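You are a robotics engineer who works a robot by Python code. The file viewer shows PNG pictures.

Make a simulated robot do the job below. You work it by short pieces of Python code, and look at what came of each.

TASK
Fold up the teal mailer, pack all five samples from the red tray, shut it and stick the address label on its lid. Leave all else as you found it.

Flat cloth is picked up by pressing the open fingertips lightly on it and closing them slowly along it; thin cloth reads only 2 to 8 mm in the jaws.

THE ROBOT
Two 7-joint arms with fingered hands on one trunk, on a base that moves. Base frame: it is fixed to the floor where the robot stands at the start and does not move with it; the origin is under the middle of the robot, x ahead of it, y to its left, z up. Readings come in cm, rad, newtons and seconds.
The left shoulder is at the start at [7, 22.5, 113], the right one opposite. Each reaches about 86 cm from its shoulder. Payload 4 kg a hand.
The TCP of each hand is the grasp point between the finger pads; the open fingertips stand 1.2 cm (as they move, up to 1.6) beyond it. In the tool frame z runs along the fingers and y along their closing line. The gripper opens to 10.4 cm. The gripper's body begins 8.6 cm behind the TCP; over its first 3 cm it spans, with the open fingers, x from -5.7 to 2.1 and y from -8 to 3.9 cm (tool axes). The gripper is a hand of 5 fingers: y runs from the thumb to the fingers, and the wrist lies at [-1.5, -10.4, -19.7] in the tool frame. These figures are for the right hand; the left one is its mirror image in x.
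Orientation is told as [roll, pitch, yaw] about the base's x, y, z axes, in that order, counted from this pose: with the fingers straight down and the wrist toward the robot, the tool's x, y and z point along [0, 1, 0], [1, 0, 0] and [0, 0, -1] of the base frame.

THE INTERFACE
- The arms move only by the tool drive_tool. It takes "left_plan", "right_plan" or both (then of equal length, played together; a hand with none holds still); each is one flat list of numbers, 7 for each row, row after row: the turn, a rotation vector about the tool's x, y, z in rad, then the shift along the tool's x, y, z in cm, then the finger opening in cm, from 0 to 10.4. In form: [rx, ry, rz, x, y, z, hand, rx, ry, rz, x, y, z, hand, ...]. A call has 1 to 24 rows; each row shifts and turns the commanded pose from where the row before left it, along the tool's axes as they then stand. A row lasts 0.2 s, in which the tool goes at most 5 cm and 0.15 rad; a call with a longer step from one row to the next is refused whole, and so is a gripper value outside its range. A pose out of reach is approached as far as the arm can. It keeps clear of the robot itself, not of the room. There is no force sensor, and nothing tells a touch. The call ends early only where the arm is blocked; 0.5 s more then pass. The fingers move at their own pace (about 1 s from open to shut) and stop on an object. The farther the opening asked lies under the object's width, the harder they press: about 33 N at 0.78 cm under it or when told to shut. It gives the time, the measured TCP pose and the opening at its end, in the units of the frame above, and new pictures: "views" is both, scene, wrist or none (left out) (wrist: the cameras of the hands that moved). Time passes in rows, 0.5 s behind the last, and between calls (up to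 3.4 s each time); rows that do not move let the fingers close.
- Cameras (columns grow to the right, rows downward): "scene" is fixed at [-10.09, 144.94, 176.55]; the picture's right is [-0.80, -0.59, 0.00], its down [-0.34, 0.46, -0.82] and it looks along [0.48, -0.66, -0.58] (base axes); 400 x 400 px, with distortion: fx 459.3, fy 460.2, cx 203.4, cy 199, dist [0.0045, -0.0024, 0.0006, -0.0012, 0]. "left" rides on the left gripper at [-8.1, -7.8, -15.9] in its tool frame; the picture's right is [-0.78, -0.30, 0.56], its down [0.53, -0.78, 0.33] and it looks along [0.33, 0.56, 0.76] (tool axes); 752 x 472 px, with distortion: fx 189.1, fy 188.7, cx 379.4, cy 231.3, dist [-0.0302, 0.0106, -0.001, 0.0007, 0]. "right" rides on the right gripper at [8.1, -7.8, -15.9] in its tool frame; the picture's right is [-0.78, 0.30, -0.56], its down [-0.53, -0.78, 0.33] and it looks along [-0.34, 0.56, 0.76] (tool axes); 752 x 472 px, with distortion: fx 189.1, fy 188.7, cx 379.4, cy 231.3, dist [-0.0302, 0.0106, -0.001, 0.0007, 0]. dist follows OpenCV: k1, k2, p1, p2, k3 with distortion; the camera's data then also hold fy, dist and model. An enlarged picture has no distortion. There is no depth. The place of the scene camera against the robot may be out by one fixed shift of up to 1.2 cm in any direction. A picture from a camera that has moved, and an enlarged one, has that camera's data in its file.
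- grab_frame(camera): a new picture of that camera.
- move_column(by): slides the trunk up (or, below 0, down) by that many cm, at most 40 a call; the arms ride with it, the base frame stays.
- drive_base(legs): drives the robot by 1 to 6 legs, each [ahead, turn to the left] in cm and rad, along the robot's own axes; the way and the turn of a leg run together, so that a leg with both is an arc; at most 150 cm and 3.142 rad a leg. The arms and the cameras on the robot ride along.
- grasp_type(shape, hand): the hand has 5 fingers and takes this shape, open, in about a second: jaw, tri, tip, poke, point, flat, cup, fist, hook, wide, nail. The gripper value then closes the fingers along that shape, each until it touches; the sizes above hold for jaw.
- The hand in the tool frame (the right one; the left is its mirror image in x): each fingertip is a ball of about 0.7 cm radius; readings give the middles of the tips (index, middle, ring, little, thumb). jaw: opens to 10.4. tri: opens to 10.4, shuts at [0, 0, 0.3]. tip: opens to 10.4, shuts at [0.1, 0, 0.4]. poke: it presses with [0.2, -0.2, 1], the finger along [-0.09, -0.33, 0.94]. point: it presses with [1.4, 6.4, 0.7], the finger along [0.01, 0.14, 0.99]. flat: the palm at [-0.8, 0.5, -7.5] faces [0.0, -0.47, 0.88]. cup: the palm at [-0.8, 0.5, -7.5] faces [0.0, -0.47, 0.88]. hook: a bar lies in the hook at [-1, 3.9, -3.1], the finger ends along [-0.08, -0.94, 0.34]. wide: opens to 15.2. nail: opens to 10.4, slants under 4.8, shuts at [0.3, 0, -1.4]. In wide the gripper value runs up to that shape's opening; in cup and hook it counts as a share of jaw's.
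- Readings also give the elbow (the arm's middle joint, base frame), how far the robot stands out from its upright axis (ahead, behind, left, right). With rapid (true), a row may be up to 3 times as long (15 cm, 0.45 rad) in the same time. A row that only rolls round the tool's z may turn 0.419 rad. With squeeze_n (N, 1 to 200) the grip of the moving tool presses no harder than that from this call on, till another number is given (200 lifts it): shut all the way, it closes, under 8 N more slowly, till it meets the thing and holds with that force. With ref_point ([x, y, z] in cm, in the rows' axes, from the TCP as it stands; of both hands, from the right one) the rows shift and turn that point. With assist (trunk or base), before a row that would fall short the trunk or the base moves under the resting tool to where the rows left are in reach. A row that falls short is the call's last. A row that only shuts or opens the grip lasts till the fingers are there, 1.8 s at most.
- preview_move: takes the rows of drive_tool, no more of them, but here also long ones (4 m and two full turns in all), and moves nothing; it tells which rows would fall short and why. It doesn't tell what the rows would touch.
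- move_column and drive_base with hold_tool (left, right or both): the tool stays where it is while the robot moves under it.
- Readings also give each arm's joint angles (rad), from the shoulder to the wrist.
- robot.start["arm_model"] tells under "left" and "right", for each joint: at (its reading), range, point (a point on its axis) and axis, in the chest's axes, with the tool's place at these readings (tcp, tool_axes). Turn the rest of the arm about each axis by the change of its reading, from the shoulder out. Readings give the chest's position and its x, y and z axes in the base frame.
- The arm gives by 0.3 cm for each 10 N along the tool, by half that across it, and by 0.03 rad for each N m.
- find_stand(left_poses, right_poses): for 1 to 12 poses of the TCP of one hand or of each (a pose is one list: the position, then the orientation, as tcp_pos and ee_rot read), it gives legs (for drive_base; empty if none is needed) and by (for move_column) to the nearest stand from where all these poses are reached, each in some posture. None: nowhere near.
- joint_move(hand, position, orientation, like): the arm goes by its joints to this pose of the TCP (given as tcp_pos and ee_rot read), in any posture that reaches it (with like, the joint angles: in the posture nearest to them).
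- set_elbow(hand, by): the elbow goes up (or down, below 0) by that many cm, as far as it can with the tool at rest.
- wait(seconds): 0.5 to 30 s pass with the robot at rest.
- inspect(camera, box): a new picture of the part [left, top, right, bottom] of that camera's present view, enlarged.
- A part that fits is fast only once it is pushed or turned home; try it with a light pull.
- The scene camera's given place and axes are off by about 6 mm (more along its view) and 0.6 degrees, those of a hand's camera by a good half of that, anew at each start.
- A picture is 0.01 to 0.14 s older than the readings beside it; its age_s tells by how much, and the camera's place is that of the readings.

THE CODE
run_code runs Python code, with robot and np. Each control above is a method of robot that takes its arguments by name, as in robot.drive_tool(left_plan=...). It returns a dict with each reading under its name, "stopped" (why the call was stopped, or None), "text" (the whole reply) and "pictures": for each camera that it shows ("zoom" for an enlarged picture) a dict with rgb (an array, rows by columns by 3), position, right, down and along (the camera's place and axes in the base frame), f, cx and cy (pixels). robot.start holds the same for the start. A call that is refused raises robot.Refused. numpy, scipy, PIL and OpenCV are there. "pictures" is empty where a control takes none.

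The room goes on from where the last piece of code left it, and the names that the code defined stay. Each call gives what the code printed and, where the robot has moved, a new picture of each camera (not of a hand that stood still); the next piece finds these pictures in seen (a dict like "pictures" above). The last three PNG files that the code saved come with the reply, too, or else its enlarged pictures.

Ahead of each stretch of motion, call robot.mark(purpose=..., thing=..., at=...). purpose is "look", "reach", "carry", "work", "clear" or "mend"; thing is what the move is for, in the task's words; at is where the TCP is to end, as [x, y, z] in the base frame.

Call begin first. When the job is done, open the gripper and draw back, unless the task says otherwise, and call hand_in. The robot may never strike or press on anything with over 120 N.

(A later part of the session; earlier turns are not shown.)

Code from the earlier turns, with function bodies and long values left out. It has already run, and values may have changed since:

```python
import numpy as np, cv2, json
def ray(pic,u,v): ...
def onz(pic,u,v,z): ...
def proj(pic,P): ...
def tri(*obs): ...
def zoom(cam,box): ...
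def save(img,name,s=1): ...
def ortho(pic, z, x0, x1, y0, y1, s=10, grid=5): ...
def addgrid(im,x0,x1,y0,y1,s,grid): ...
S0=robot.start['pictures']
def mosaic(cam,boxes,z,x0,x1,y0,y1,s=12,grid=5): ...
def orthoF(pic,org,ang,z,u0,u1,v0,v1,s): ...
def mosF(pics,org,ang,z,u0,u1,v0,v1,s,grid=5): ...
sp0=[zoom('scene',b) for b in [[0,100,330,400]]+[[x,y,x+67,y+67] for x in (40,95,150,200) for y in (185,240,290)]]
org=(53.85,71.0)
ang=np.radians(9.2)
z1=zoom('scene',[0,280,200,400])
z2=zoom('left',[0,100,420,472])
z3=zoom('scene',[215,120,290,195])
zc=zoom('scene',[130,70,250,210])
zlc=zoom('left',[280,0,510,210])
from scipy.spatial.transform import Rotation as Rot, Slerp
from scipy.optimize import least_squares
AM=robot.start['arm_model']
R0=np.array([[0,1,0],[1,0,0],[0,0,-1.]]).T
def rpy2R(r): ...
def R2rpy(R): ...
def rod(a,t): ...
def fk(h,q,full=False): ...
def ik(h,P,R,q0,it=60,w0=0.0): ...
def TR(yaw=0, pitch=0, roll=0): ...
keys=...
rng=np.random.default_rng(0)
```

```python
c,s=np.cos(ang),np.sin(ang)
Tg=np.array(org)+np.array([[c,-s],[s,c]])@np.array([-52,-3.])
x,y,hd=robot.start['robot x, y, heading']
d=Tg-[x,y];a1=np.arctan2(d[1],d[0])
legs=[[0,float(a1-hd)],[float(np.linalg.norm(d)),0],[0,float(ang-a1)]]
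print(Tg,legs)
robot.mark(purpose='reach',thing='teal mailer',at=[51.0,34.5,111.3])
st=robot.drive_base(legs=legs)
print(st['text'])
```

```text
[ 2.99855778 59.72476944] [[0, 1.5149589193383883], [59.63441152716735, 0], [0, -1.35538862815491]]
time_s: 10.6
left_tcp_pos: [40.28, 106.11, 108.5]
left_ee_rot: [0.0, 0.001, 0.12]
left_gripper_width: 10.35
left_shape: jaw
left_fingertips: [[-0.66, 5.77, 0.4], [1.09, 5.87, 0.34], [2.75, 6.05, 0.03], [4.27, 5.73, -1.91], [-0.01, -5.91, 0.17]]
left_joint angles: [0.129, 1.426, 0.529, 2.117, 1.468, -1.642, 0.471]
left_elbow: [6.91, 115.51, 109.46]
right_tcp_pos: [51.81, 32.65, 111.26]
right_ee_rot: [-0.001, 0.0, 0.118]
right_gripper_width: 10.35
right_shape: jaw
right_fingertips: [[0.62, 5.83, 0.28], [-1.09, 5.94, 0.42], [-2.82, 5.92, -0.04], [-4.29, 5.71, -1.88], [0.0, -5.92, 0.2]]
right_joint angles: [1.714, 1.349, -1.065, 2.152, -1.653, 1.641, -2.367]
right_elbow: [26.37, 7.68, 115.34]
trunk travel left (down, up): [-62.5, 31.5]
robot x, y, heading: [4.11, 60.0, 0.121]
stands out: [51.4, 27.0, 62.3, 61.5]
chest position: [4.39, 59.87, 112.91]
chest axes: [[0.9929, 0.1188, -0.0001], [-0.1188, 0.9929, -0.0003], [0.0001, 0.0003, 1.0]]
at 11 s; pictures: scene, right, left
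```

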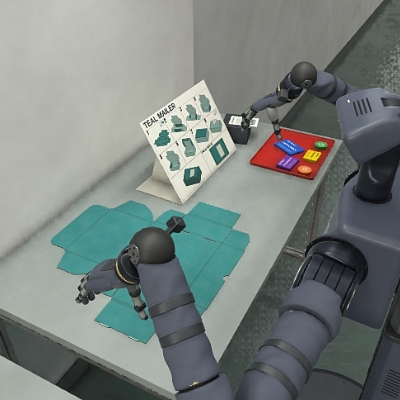

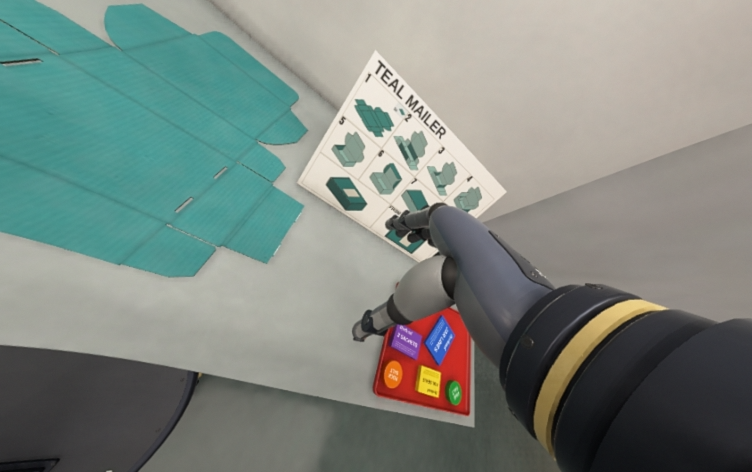

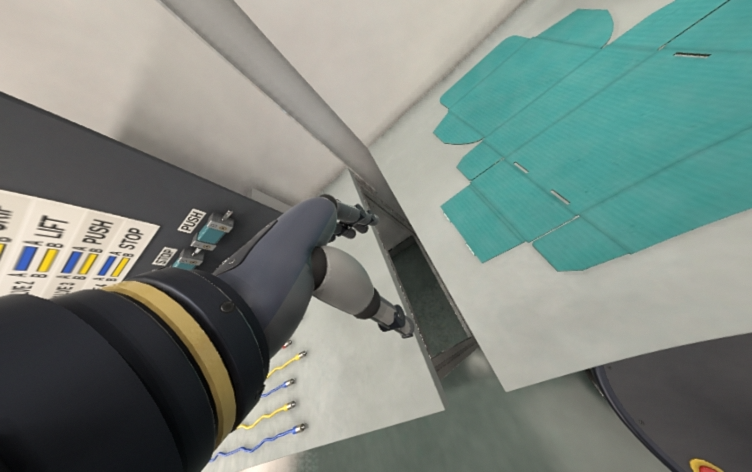

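```python
import scipy.ndimage as ndi
def tealness(rgb):
    a=rgb.astype(np.float32);return (a[...,1]-a[...,0])
def cam_nom(h):
    sx=1 if h=='right' else -1
    return None
# keep pictures with tool poses
def tool(st,h): return np.array(st[h+'_tcp_pos'],float),rpy2R(st[h+'_ee_rot'])
views=[]  # (cam, pic)
for b in ([0,0,160,130],[130,10,320,160],[0,120,180,270],[140,140,320,290]): views.append(('right',zoom('right',b)))
for b in ([420,0,620,150],[420,130,620,290],[570,0,752,130],[570,120,752,260]): views.append(('left',zoom('left',b)))
views.append(('left',S0['left']))
ref=mosF(sp0,org,ang,86.5,-20,42,-32,32,20,0)
tm=tealness(ref)>35
tm=ndi.binary_opening(tm,iterations=1)
lab,n=ndi.label(tm);tm=lab==np.argmax(np.bincount(lab.ravel())[1:])+1
sd=(ndi.distance_transform_edt(~tm)-ndi.distance_transform_edt(tm));sd=(sd-np.sign(sd)*.5)/20
sd=ndi.gaussian_filter(sd,1)
def rays(pic,uv):
    f=pic['f']; fy=pic.get('fy',f)
    K=np.array([[f,0,pic['cx']],[0,fy,pic['cy']],[0,0,1.]])
    d=np.array(pic.get('dist',np.zeros(5)),float)
    p=cv2.undistortPointsIter(np.array(uv,float).reshape(-1,1,2),K,d,None,None,(cv2.TERM_CRITERIA_COUNT|cv2.TERM_CRITERIA_EPS,50,1e-9))[:,0]
    return np.c_[p,np.ones(len(p))]
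def camR(pic): return np.array([pic['right'],pic['down'],pic['along']],float).T
def corr(pic,c):
    R=camR(pic);p=np.array(pic['position'])+R@c[:3];R=R@Rot.from_rotvec(c[3:6]).as_matrix()
    return p,R
data=[]
for cam,p in views:
    t=ndi.gaussian_filter(tealness(p['rgb']),.7)
    lvl=np.median(t[t>30])/2
    m=(t>lvl).astype(np.uint8)
    cs,_=cv2.findContours(m,cv2.RETR_LIST,cv2.CHAIN_APPROX_NONE)
    uv=np.concatenate([c[:,0] for c in cs if len(c)>60]).astype(float)
    uv=uv[(uv[:,0]>3)&(uv[:,1]>3)&(uv[:,0]<748)&(uv[:,1]<468)]
    gy,gx=np.gradient(t);i=uv[:,1].astype(int);j=uv[:,0].astype(int)
    g=np.c_[gx[i,j],gy[i,j]];g2=(g**2).sum(1)+1e-6
    uv=uv-g*np.clip((t[i,j]-lvl)/g2,0,1/np.sqrt(g2))[:,None]
    data.append((cam,p,rays(p,uv[::5])))
sc=S0['scene']
def resid(x,ret=False):
    C={'scene':x[0:6],'left':x[6:12],'right':x[12:18]};z=x[18]
    ps,Rs=corr(sc,C['scene']);out=[]
    for cam,p,r in data:
        o,R=corr(p,C[cam]);d=r@R.T;P=o+d*((z-o[2])/d[:,2])[:,None]
        dd=((P-ps)@Rs)@camR(sc).T;o2=np.array(sc['position']);Q=o2+dd*((86.5-o2[2])/dd[:,2])[:,None]
        U=(Q[:,0]-org[0])*np.cos(ang)+(Q[:,1]-org[1])*np.sin(ang);V=-(Q[:,0]-org[0])*np.sin(ang)+(Q[:,1]-org[1])*np.cos(ang)
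        out.append(ndi.map_coordinates(sd,[(42-U)*20-.5,(32-V)*20-.5],order=1,mode='nearest'))
    if ret: return out
    return np.concatenate(out)
x=np.r_[np.zeros(18),86.3]
sig=np.r_[[.9,.9,1.1,.007,.007,.007],[.25]*3,[.004]*3,[.25]*3,[.004]*3,5]
x0=x.copy()
for thr in (1.5,.8,.4,.25):
    keep=np.abs(resid(x))<thr
    x=least_squares(lambda x:np.r_[resid(x)[keep]/.3,(x-x0)/sig],x,x_scale=sig,diff_step=None).x
    print(thr,keep.mean().round(2),resid(x)[keep].std().round(3))
np.set_printoptions(precision=3,suppress=True,linewidth=160)
print(x[:6],x[6:12],x[12:18],x[18]); print([ (np.median(o).round(2),np.median(np.abs(o)).round(2)) for o in resid(x,True)])
CAL={'scene':x[0:6].copy(),'left':x[6:12].copy(),'right':x[12:18].copy()};ZTOP=x[18]
def fix(pic,cam):
    p,R=corr(pic,CAL[cam]);return dict(pic,position=p,right=R[:,0],down=R[:,1],along=R[:,2])
save(mosF([fix(p,'scene') for p in sp0],org,ang,ZTOP,-20,42,-32,32,16,5),'a.png')
save(mosF([fix(p,c) for c,p in views[:4]],org,ang,ZTOP,-20,42,-32,32,16,5),'b.png')
save(views[5][1]['rgb'],'c.png')
```

```text
1.5 0.91 0.092
0.8 0.9 0.037
0.4 0.9 0.026
0.25 0.9 0.024
[-0.807 -0.839 -0.116 -0.009  0.002 -0.002] [ 0.254 -0.006 -0.049  0.    -0.    -0.005] [-0.118 -0.161 -0.077 -0.003  0.002 -0.001] 86.09985582229109
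[(np.float64(0.01), np.float64(0.02)), (np.float64(0.0), np.float64(0.02)), (np.float64(0.01), np.float64(0.01)), (np.float64(0.0), np.float64(0.01)), (np.float64(-0.0), np.float64(0.01)), (np.float64(0.0), np.float64(0.01)), (np.float64(-0.0), np.float64(0.01)), (np.float64(0.0), np.float64(0.01)), (np.float64(3.6), np.float64(4.5))]
at 11 s; pictures: a.png, b.png, c.png
```

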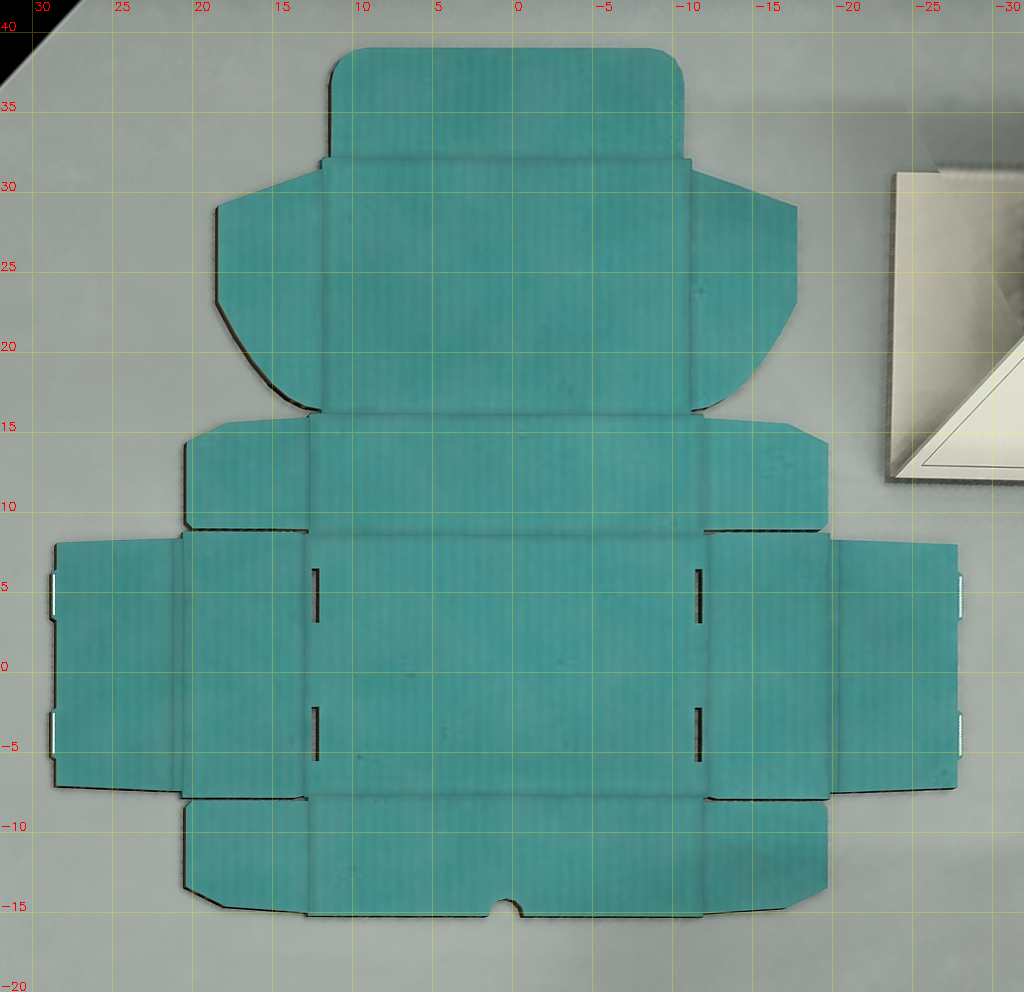

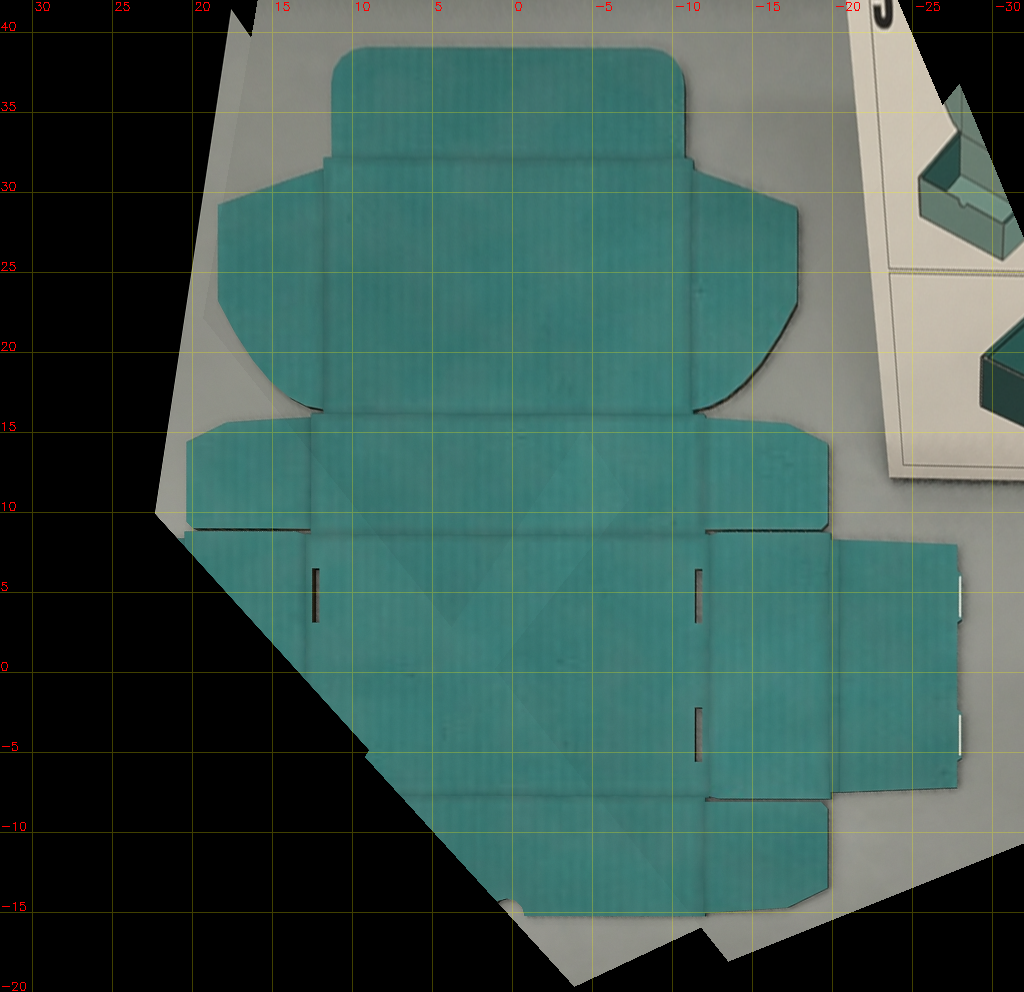

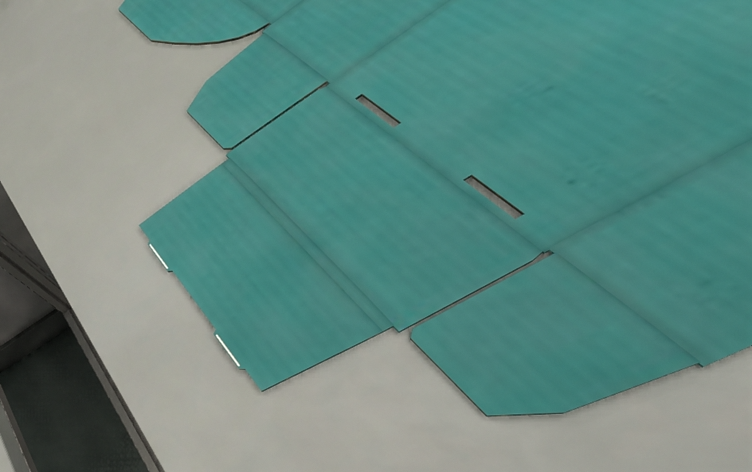

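```python
org=np.array(org)+np.array([[np.cos(ang),-np.sin(ang)],[np.sin(ang),np.cos(ang)]])@np.array([.41,.32])
ZT=85.92
RW=rod([0,0,1],ang);OW=np.array([org[0],org[1],ZT])   # work frame (blank's start frame)
def W2B(p): return np.array(p,float)@RW.T+OW
def B2W(p): return (np.array(p,float)-OW)@RW
def meas(h,s=None):
    P,R=tool(s or st,h);return B2W(P),RW.T@R
def tips(h,s=None):
    P,R=meas(h,s);return P+np.array((s or st)[h+'_fingertips'])@R.T
CMD={h:meas(h) for h in('left','right')};GR={'left':10.4,'right':10.4}
def path(h,wps,start=None,g0=None):
    # wps: (p,R,grip,step cm[,nrows]) in the work frame; returns dense list of (p,R,g)
    p0,Ra=start or CMD[h];g=GR[h] if g0 is None else g0;out=[]
    for w in wps:
        p1=p0 if w[0] is None else np.array(w[0],float);Rb=Ra if w[1] is None else w[1];g1=g if w[2] is None else w[2]
        stp=w[3] if len(w)>3 else 4.
        rv=Rot.from_matrix(Ra.T@Rb).as_rotvec()
        n=max(1,int(np.ceil(np.linalg.norm(p1-p0)/stp-1e-6)),int(np.ceil(np.linalg.norm(rv)/.14)),w[4] if len(w)>4 else 1)
        for i in range(1,n+1):
            t=i/n;out.append((p0+(p1-p0)*t,Ra@Rot.from_rotvec(rv*t).as_matrix(),g+(g1-g)*t))
        p0,Ra,g=p1,Rb,g1
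    return out
def smooth(h,pl,k=2):
    pl=list(pl)
    for _ in range(k):
        full=[(CMD[h][0],CMD[h][1],GR[h])]+pl;new=[]
        for i in range(1,len(full)-1):
            a,b,c=full[i-1:i+2]
            rv=(Rot.from_matrix(b[1].T@a[1]).as_rotvec()+Rot.from_matrix(b[1].T@c[1]).as_rotvec())/4
            new.append(((a[0]+2*b[0]+c[0])/4,b[1]@Rot.from_rotvec(rv).as_matrix(),b[2]))
        pl=new+[pl[-1]]
    return pl
def rows(start,pl):
    p,R=start;o=[]
    for p1,R1,g in pl:
        o+=list(Rot.from_matrix(R.T@R1).as_rotvec())+list(R.T@(p1-p))+[g];p,R=p1,R1
    return [float(v) for v in o]
def pad(L,R):
    n=max(len(L or []),len(R or []))
    f=lambda a:None if not a else list(a)+[a[-1]]*(n-len(a))
    return f(L),f(R),n
def prev(L=None,R=None):
    L,R,n=pad(L,R);k=int(np.ceil(n/24));kw={}
    idx=sorted(set(list(range(k-1,n,k))+[n-1]))[-24:]
    if L:kw['left_plan']=rows(CMD['left'],[L[i] for i in idx])
    if R:kw['right_plan']=rows(CMD['right'],[R[i] for i in idx])
    r=robot.preview_move(**kw);print('n',n,'k',k,r['text']);return r
def show():
    for h in('left','right'):
        P,R=meas(h);e=Rot.from_matrix(R@CMD[h][1].T).as_rotvec()
        print(h,'tcp',P.round(2),'err',(P-CMD[h][0]).round(2),e.round(3),'w',st[h+'_gripper_width'],'elbow',B2W(st[h+'_elbow']).round(0),'q',np.array(st[h+'_joint angles']).round(2))
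def go(L=None,R=None,quiet=False,**kw):
    global st
    L,R,n=pad(L,R);k=int(np.ceil(n/24));m=int(np.ceil(n/k))
    for i in range(0,n,m):
        a=dict(kw)
        if L:a['left_plan']=rows(CMD['left'],L[i:i+m])
        if R:a['right_plan']=rows(CMD['right'],R[i:i+m])
        st=robot.drive_tool(**a)
        for h,pl in(('left',L),('right',R)):
            if pl: e=pl[i:i+m][-1];CMD[h]=(e[0],e[1]);GR[h]=e[2]
        if st['stopped']:
            print('STOPPED',st['stopped']);show()
            for h,pl in(('left',L),('right',R)):
                if pl:CMD[h]=meas(h)
            return False
    if not quiet:show()
    return True
def mark(p,t,at): robot.mark(purpose=p,thing=t,at=[float(v) for v in W2B(at).round(1)])
print(CMD['left'][0],CMD['right'][0],B2W(st['chest position']))
L=path('left',[([1.5,6,5],TR(-80,0),8,3.5)])
R=path('right',[([-14.5,-7,5],TR(0,0),4.2,3.5)])
prev(L,R)
```

```text
[-8.192 36.508 22.58 ] [ -8.555 -37.851  25.34 ] [-51.013  -3.399  26.99 ]
n 11 k 1 every row is in reach
left fingertips at the last pose, as now bent (base frame): [[56.1, 71.8, 90.6], [57.7, 72.2, 90.5], [59.4, 72.7, 90.9], [60.7, 73.5, 92.9], [52.8, 83.0, 90.7]]
right fingertips at the last pose, as now bent (base frame): [[46.5, 63.7, 90.7], [46.9, 62.1, 90.6], [47.1, 60.4, 91.0], [47.2, 58.9, 92.9], [35.0, 61.3, 90.8]]
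at 11 s; pictures: scene
```

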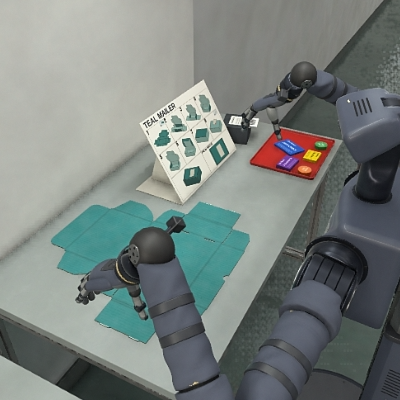

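```python
mark('reach','teal mailer, front wall',[-14.5,-7,5])
st=robot.grasp_type(shape='nail',hand='right');print(st['right_fingertips'],st['right_gripper_width'])
go(L,R)
print(st['right_fingertips'],st['left_fingertips'])
zr=zoom('right',[330,200,460,330]);zl=zoom('left',[430,150,700,400])
save(zr['rgb'],'a.png');save(zl['rgb'],'b.png')
```

```text
[[0.03, 5.77, 0.33], [-0.92, -0.44, -4.14], [-2.5, -0.67, -4.98], [-3.64, -0.87, -5.53], [0.0, -5.92, 0.2]] 10.32
left tcp [1.49 5.69 4.83] err [-0.01 -0.31 -0.17] [ 0.003 -0.002  0.003] w 8.21 elbow [-18.  37.  36.] q [-1.16  2.44  0.92  1.74  2.32 -0.64 -0.79]
right tcp [-14.48  -6.94   4.94] err [ 0.02  0.06 -0.06] [ 0.003  0.002 -0.005] w 4.23 elbow [-14. -37.  27.] q [ 1.59  0.37 -1.68  2.4  -2.22  1.75 -1.17]
[[0.02, 2.77, -1.45], [-0.91, -0.39, -4.68], [-2.43, -0.75, -5.47], [-3.66, -0.81, -6.18], [0.1, -2.9, -1.45]] [[-0.61, 4.65, 0.42], [1.09, 4.62, 0.36], [2.7, 4.78, -0.02], [4.23, 4.69, -1.43], [0.0, -4.8, 0.29]]
at 15 s; pictures: scene, right, left, a.png, b.png
```

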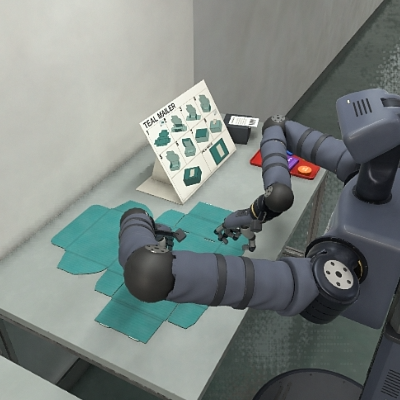

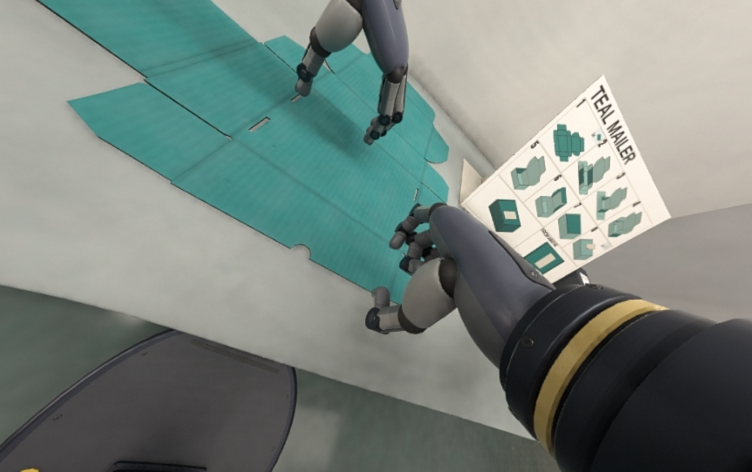

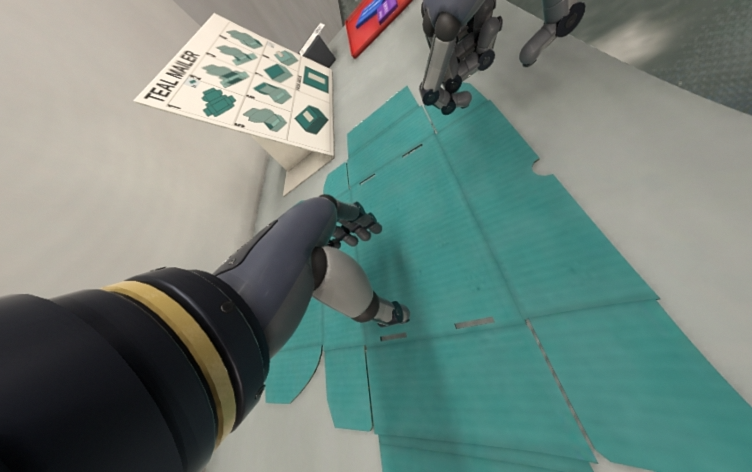

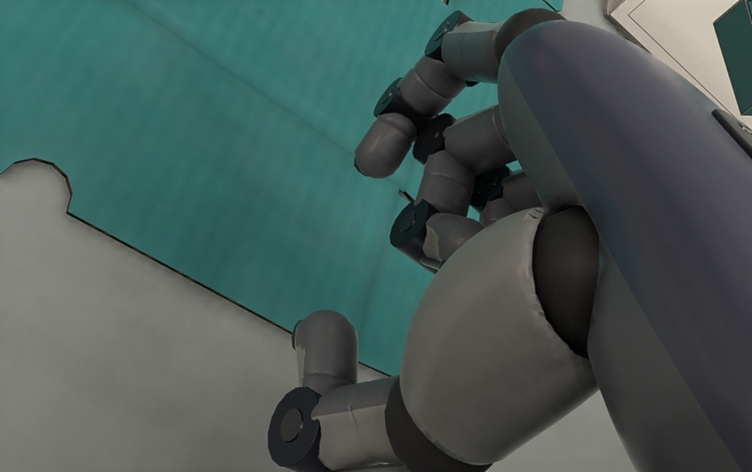

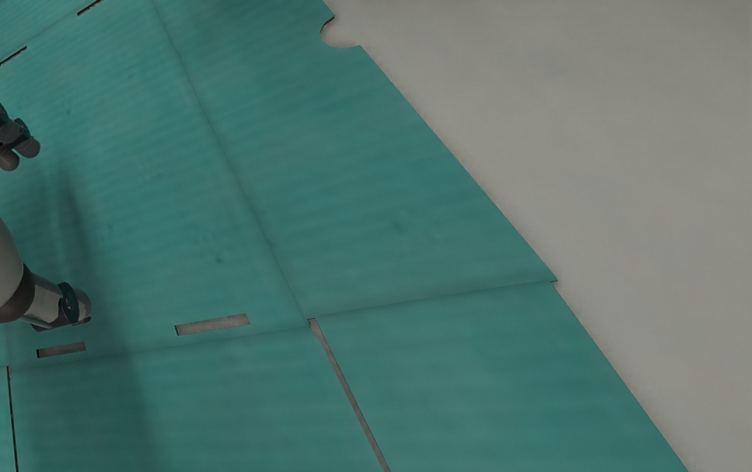

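```python
def wpic(pic,cam):
    p=fix(pic,cam);return dict(p,position=B2W(p['position']),right=RW.T@p['right'],down=RW.T@p['down'],along=RW.T@p['along'])
def Z(cam,box): return wpic(zoom(cam,box),cam)
def Zat(cam,P,half,full=None):
    f=wpic(robot.grab_frame(camera=cam)['pictures'][cam],cam) if full is None else full
    uv=proj(f,P);h,w=f['rgb'].shape[:2]
    lo=uv.min(0)-half;hi=uv.max(0)+half
    return Z(cam,[max(0,lo[0]),max(0,lo[1]),min(w,hi[0]),min(h,hi[1])])
T=tips('right');print(T)
za=Zat('left',T[[0,4]],28);zb=Zat('scene',T[[0,4]],22);zc=Zat('right',T[[4]]+[-.8,0,0],35)
for z,n in((za,'a'),(zb,'b'),(zc,'c')):
    im=z['rgb'].copy()
    for u,v in proj(z,T[[0,4]]): cv2.circle(im,(int(u),int(v)),2,(255,0,0),-1)
    save(im,n+'.png',2 if n=='b' else 1.5)
```

```text
[[-11.706  -6.933   6.385]
 [-14.864  -7.858   9.618]
 [-15.229  -9.379  10.404]
 [-15.293 -10.611  11.111]
 [-17.375  -6.827   6.396]]
at 15 s; pictures: a.png, b.png, c.png
```

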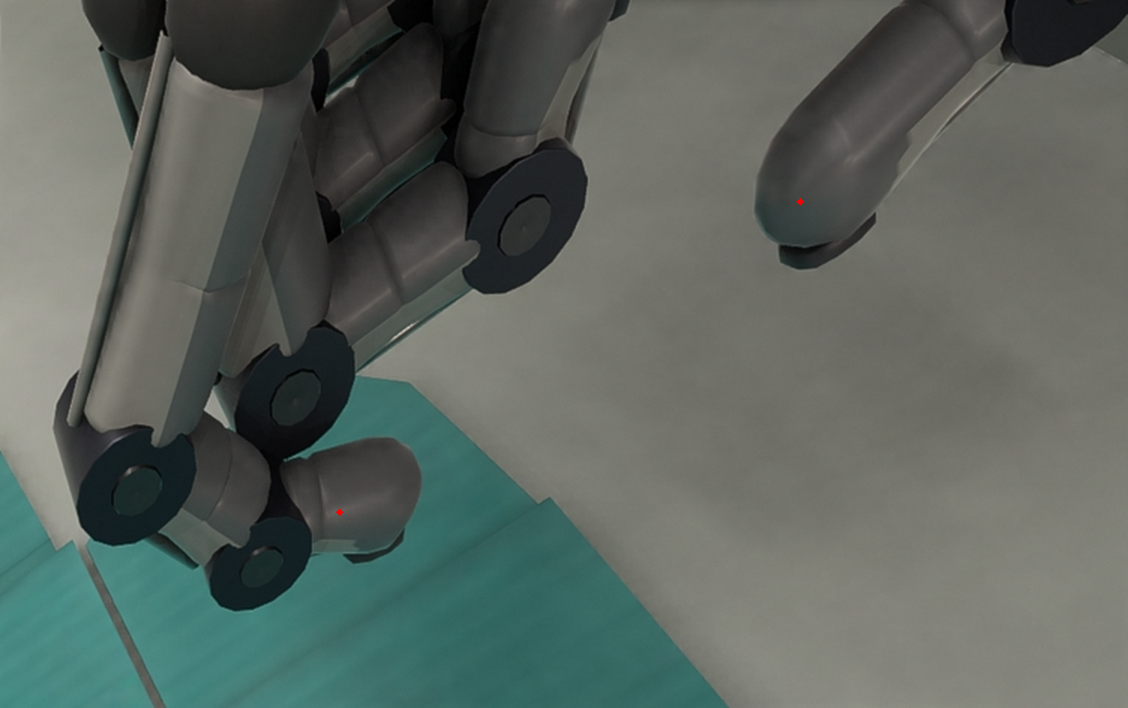

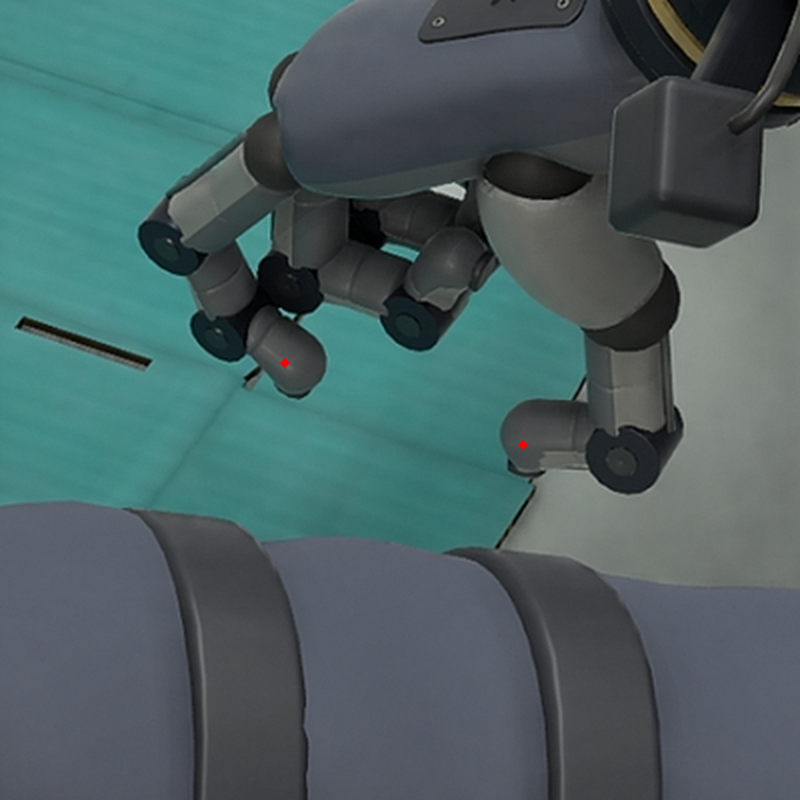

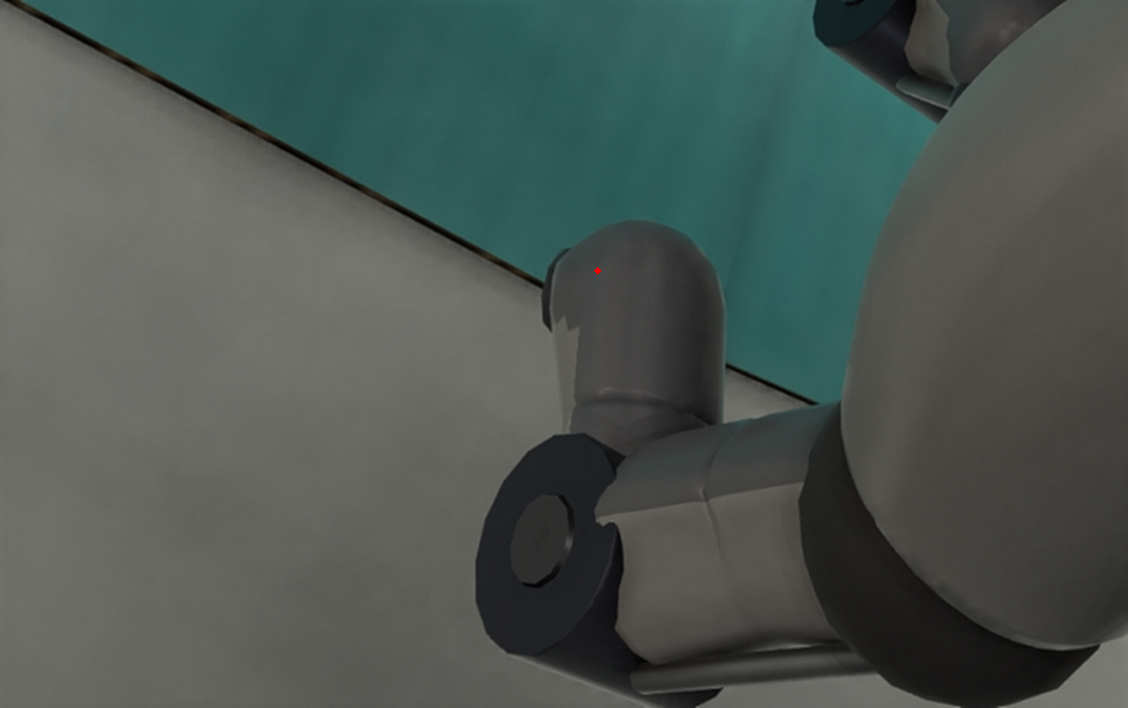

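```python
P,Rr=meas('right')
def tt(*o):
    X,e=tri(*o);return ((X-P)@Rr).round(2),e
A=lambda u,v:(za,u/1.5,v/1.5);B=lambda u,v:(zb,u/2,v/2);C=lambda u,v:(zc,u/1.5,v/1.5)
print('thumb ball',tt(A(817,183),C(640,303)),tt(B(535,433),C(640,303)))
print('thumb IP hub',tt(B(620,461),C(541,540)))
print('idx DIP hub',tt(A(262,568),B(215,337)))
print('idx PIP hub',tt(A(136,490),B(165,245)))
print('idx ball',tt(A(370,492),B(295,360)))
print('mid PIP',tt(A(296,397),B(288,283)),'mid DIP',tt(A(525,225),B(407,324)))
def onx(o,xv):
    oo,d=ray(*o);oo=(oo-P)@Rr;d=d@Rr;return (oo+d*(xv-oo[0])/d[0]).round(2)
print('thumb nail',onx(A(782,256),.1),onx(A(808,266),.6),onx(A(872,222),.6),onx(B(509,466),.1),onx(B(542,473),.6),onx(C(548,285),.6))
print('thumb ball',onx(A(817,183),.1),onx(B(535,433),.1),onx(C(640,303),.1))
print('idx nail',onx(A(402,538),0),onx(A(348,558),.5),onx(B(305,393),0))
print('idx ball',onx(A(370,492),0),onx(B(295,360),0))
```

```text
thumb ball (array([-0.22, -3.1 , -1.48]), [0.17, 0.17]) (array([-0.4 , -2.98, -1.47]), [0.01, 0.01])
thumb IP hub (array([ 0.22, -5.21, -2.07]), [0.03, 0.03])
idx DIP hub (array([ 0.86,  4.06, -2.18]), [0.12, 0.12])
idx PIP hub (array([ 1.04,  5.19, -4.43]), [0.14, 0.14])
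idx ball (array([ 0.24,  2.42, -1.72]), [0.1, 0.1])
mid PIP (array([-0.35,  2.9 , -3.23]), [0.13, 0.13]) mid DIP (array([-0.21,  0.02, -3.35]), [0.1, 0.1])
thumb nail [ 0.1  -2.72 -0.93] [ 0.6  -2.77 -0.98] [ 0.6  -3.45 -1.  ] [ 0.1  -2.64 -0.77] [ 0.6  -3.59 -1.36] [ 0.6  -3.26 -1.57]
thumb ball [ 0.1  -3.08 -1.54] [ 0.1  -3.18 -1.93] [ 0.1  -3.26 -2.29]
idx nail [ 0.    2.08 -0.44] [ 0.5   2.9  -1.07] [ 0.    2.25 -0.8 ]
idx ball [ 0.    2.34 -1.42] [ 0.    2.52 -1.64]
at 15 s; pictures: none, as the robot has not moved
```

```python
mark('reach','teal mailer, front wall',[-14.1,-7,-.6])
L=path('left',[([1.5,6,2.0],None,None,2),([1.5,6,1.05],None,None,.5)])
R=path('right',[([-14.2,-7,.6],TR(0,4),None,2.3),([-14.1,-7,-.6],None,None,.6)])
go(L,R)
print(tips('right')[[0,4]],tips('left'));print(st['right_fingertips'],st['left_fingertips'])
T=tips('right')
za=Zat('left',T[[0,4]],28);zc=Zat('right',T[[4]],35)
save(za['rgb'],'a.png',1.3);save(zc['rgb'],'c.png',1.3)
```

```text
left tcp [1.64 5.8  1.59] err [ 0.14 -0.2   0.54] [-0.004 -0.01   0.003] w 7.89 elbow [-17.  36.  37.] q [-1.15  2.5   0.78  1.72  2.48 -0.51 -0.95]
right tcp [-14.16  -6.88  -0.37] err [-0.06  0.12  0.23] [ 0.004 -0.    -0.002] w 4.3 elbow [-14. -36.  26.] q [ 1.56  0.31 -1.92  2.39 -2.46  1.7  -1.04]
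[[-11.503  -6.868   1.27 ]
 [-17.159  -6.773   0.874]] [[ 1.859  1.115  1.192]
 [ 3.487  1.489  1.317]
 [ 5.135  1.573  1.663]
 [ 6.611  1.937  3.086]
 [ 0.792 10.525  1.271]]
[[0.02, 2.77, -1.45], [-0.91, -0.39, -4.68], [-2.43, -0.75, -5.47], [-3.61, -0.8, -6.12], [0.1, -2.9, -1.45]] [[-0.61, 4.65, 0.42], [1.06, 4.57, 0.31], [2.7, 4.78, -0.02], [4.23, 4.69, -1.43], [0.0, -4.8, 0.29]]
at 16 s; pictures: scene, right, left, a.png, c.png
```

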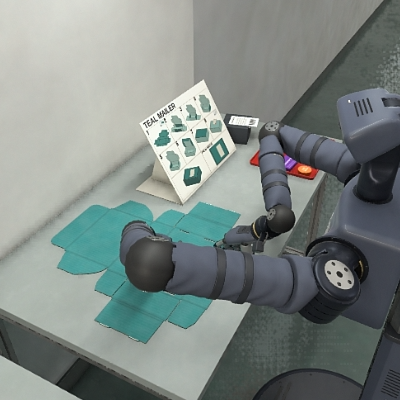

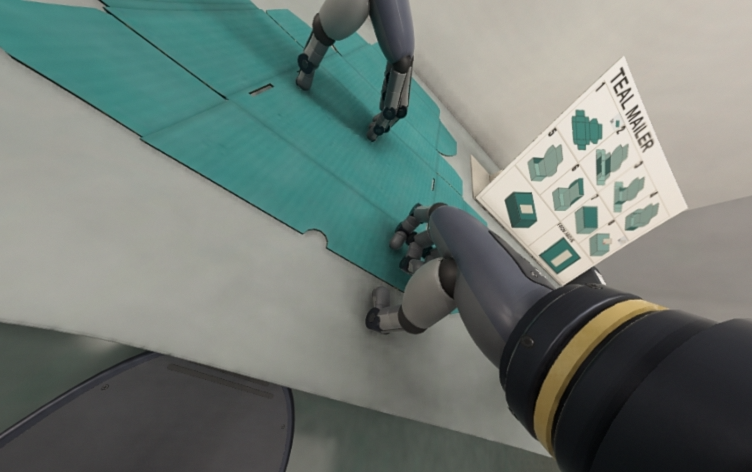

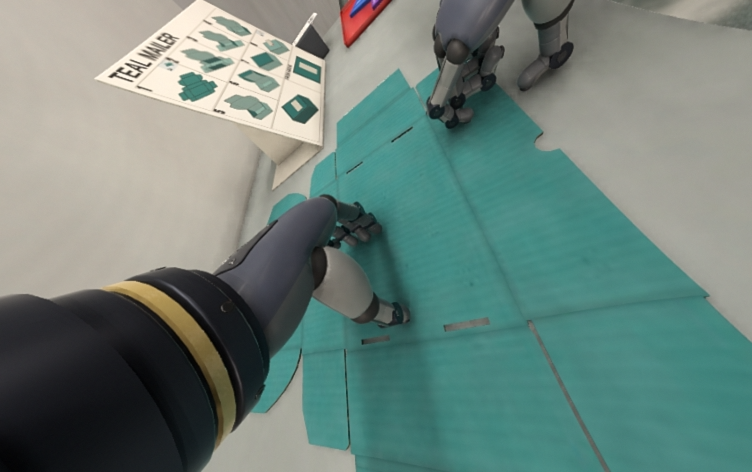

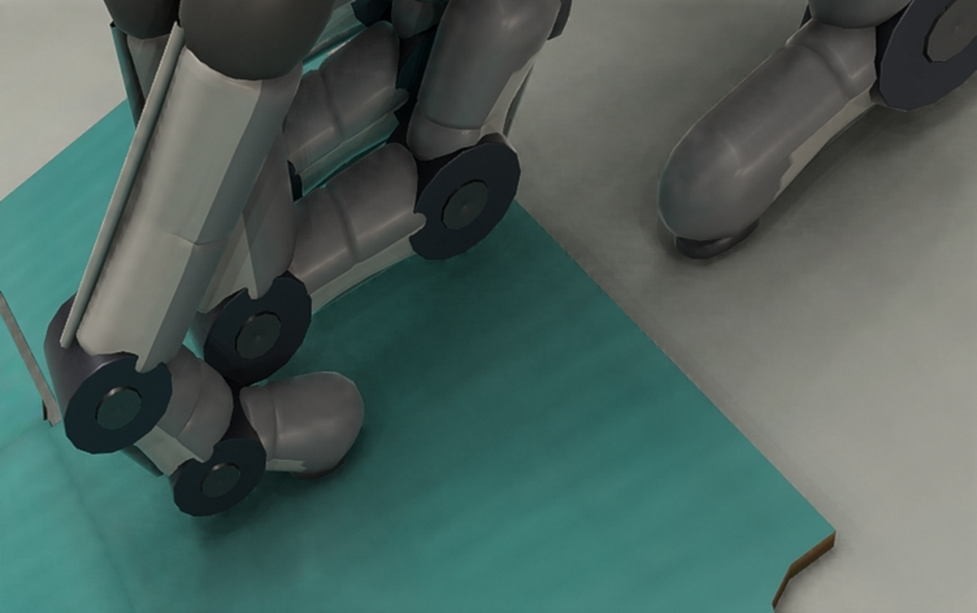

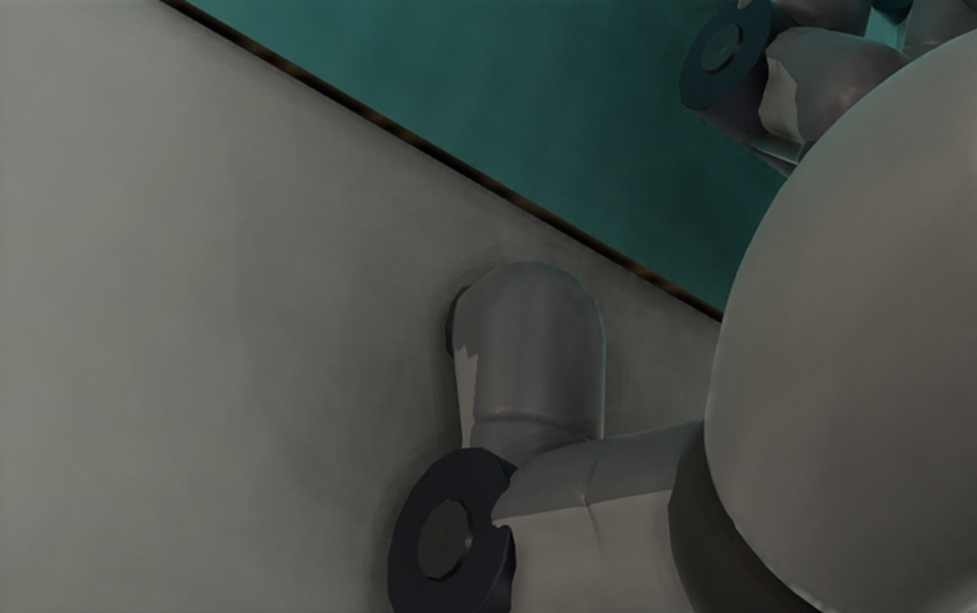

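```python
mark('work','teal mailer, front wall',[-12.4,-7,-.55])
R=path('right',[([-12.4,-7,-.55],None,None,.45)])
go(None,R)
print(tips('right')[[0,4]]);print(st['right_fingertips'])
T=tips('right')
za=Zat('left',T[[0,4]],28);zc=Zat('right',T[[4]],35)
save(za['rgb'],'a.png',1.3);save(zc['rgb'],'c.png',1.3)
```

```text
left tcp [1.59 5.79 1.62] err [ 0.09 -0.21  0.57] [-0.004 -0.01   0.005] w 7.96 elbow [-17.  36.  37.] q [-1.15  2.5   0.78  1.72  2.48 -0.51 -0.95]
right tcp [-12.88  -6.83  -0.4 ] err [-0.48  0.17  0.15] [ 0.003  0.003 -0.   ] w 4.21 elbow [-14. -36.  26.] q [ 1.57  0.33 -1.91  2.35 -2.45  1.66 -1.08]
[[-10.215  -6.816   1.232]
 [-16.057  -6.742   0.78 ]]
[[0.02, 2.77, -1.45], [-0.91, -0.39, -4.68], [-2.43, -0.75, -5.47], [-3.61, -0.8, -6.12], [0.09, -3.09, -1.39]]
at 18 s; pictures: scene, right, a.png, c.png
```

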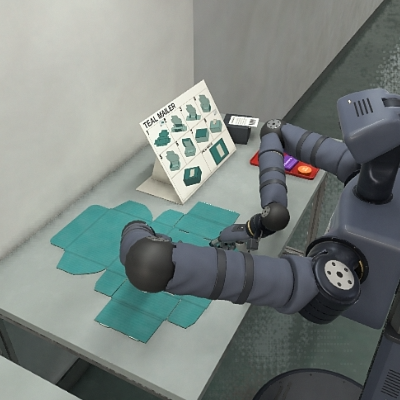

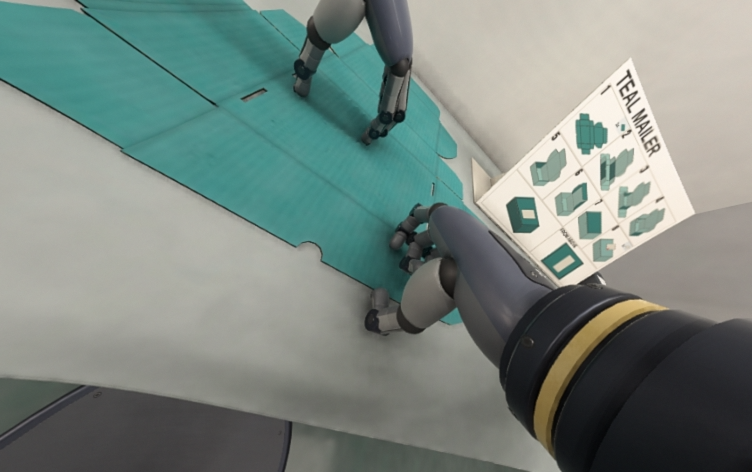

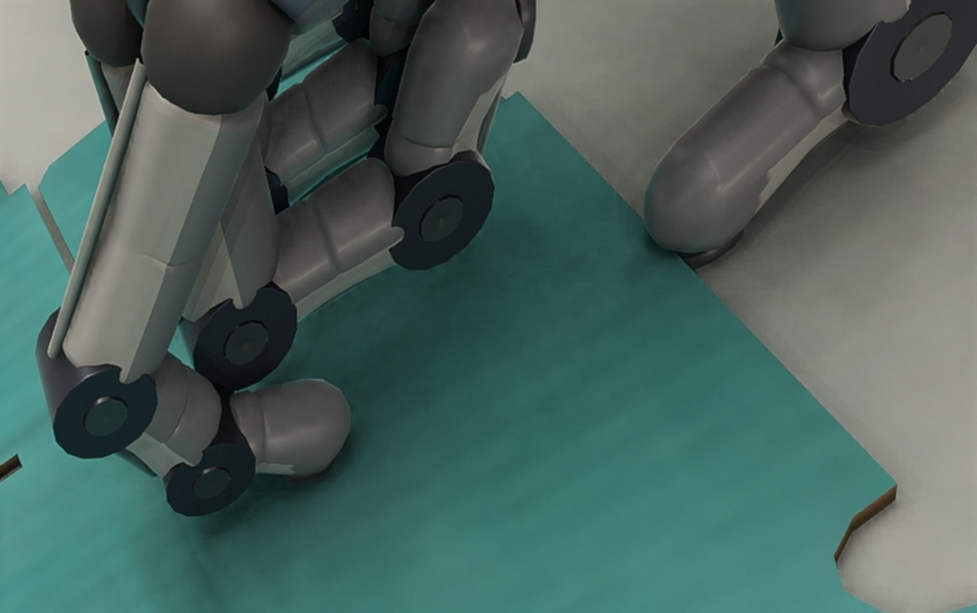

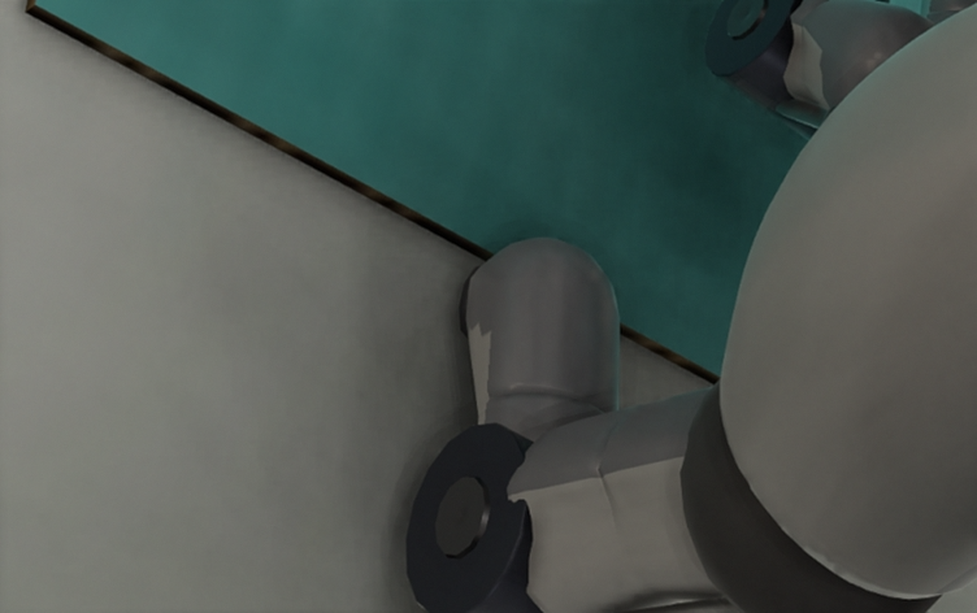

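```python
def arcF(th,rel): 
    t=np.radians(th);return [-12.4+7.56*(1-np.cos(t))-rel,-7,-.4+7.56*np.sin(t)]
mark('work','teal mailer, front wall',arcF(30,.3))
R=path('right',[(arcF(th,r),None,None,2) for th,r in((3,.1),(7,.2),(12,.25),(18,.3),(24,.3),(30,.3))])
go(None,R)
print(tips('right')[[0,4]]);print(st['right_fingertips'])
T=tips('right')
za=Zat('left',T[[0,4]],40);zc=Zat('right',T[[4]],45)
save(za['rgb'],'a.png',1.3);save(zc['rgb'],'c.png',1.3)
```

```text
left tcp [1.58 5.79 1.58] err [ 0.08 -0.21  0.53] [-0.005 -0.009  0.004] w 7.89 elbow [-17.  36.  37.] q [-1.15  2.5   0.78  1.72  2.48 -0.51 -0.95]
right tcp [-11.98  -6.88   3.4 ] err [-0.29  0.12  0.02] [ 0.002 -0.    -0.002] w 4.19 elbow [-14. -37.  29.] q [ 1.65  0.36 -1.82  2.36 -2.33  1.66 -1.14]
[[ -9.317  -6.875   5.04 ]
 [-14.932  -6.74    4.647]]
[[0.02, 2.77, -1.45], [-0.91, -0.39, -4.68], [-2.43, -0.75, -5.47], [-3.61, -0.8, -6.12], [0.14, -2.86, -1.45]]
at 19 s; pictures: scene, right, a.png, c.png
```

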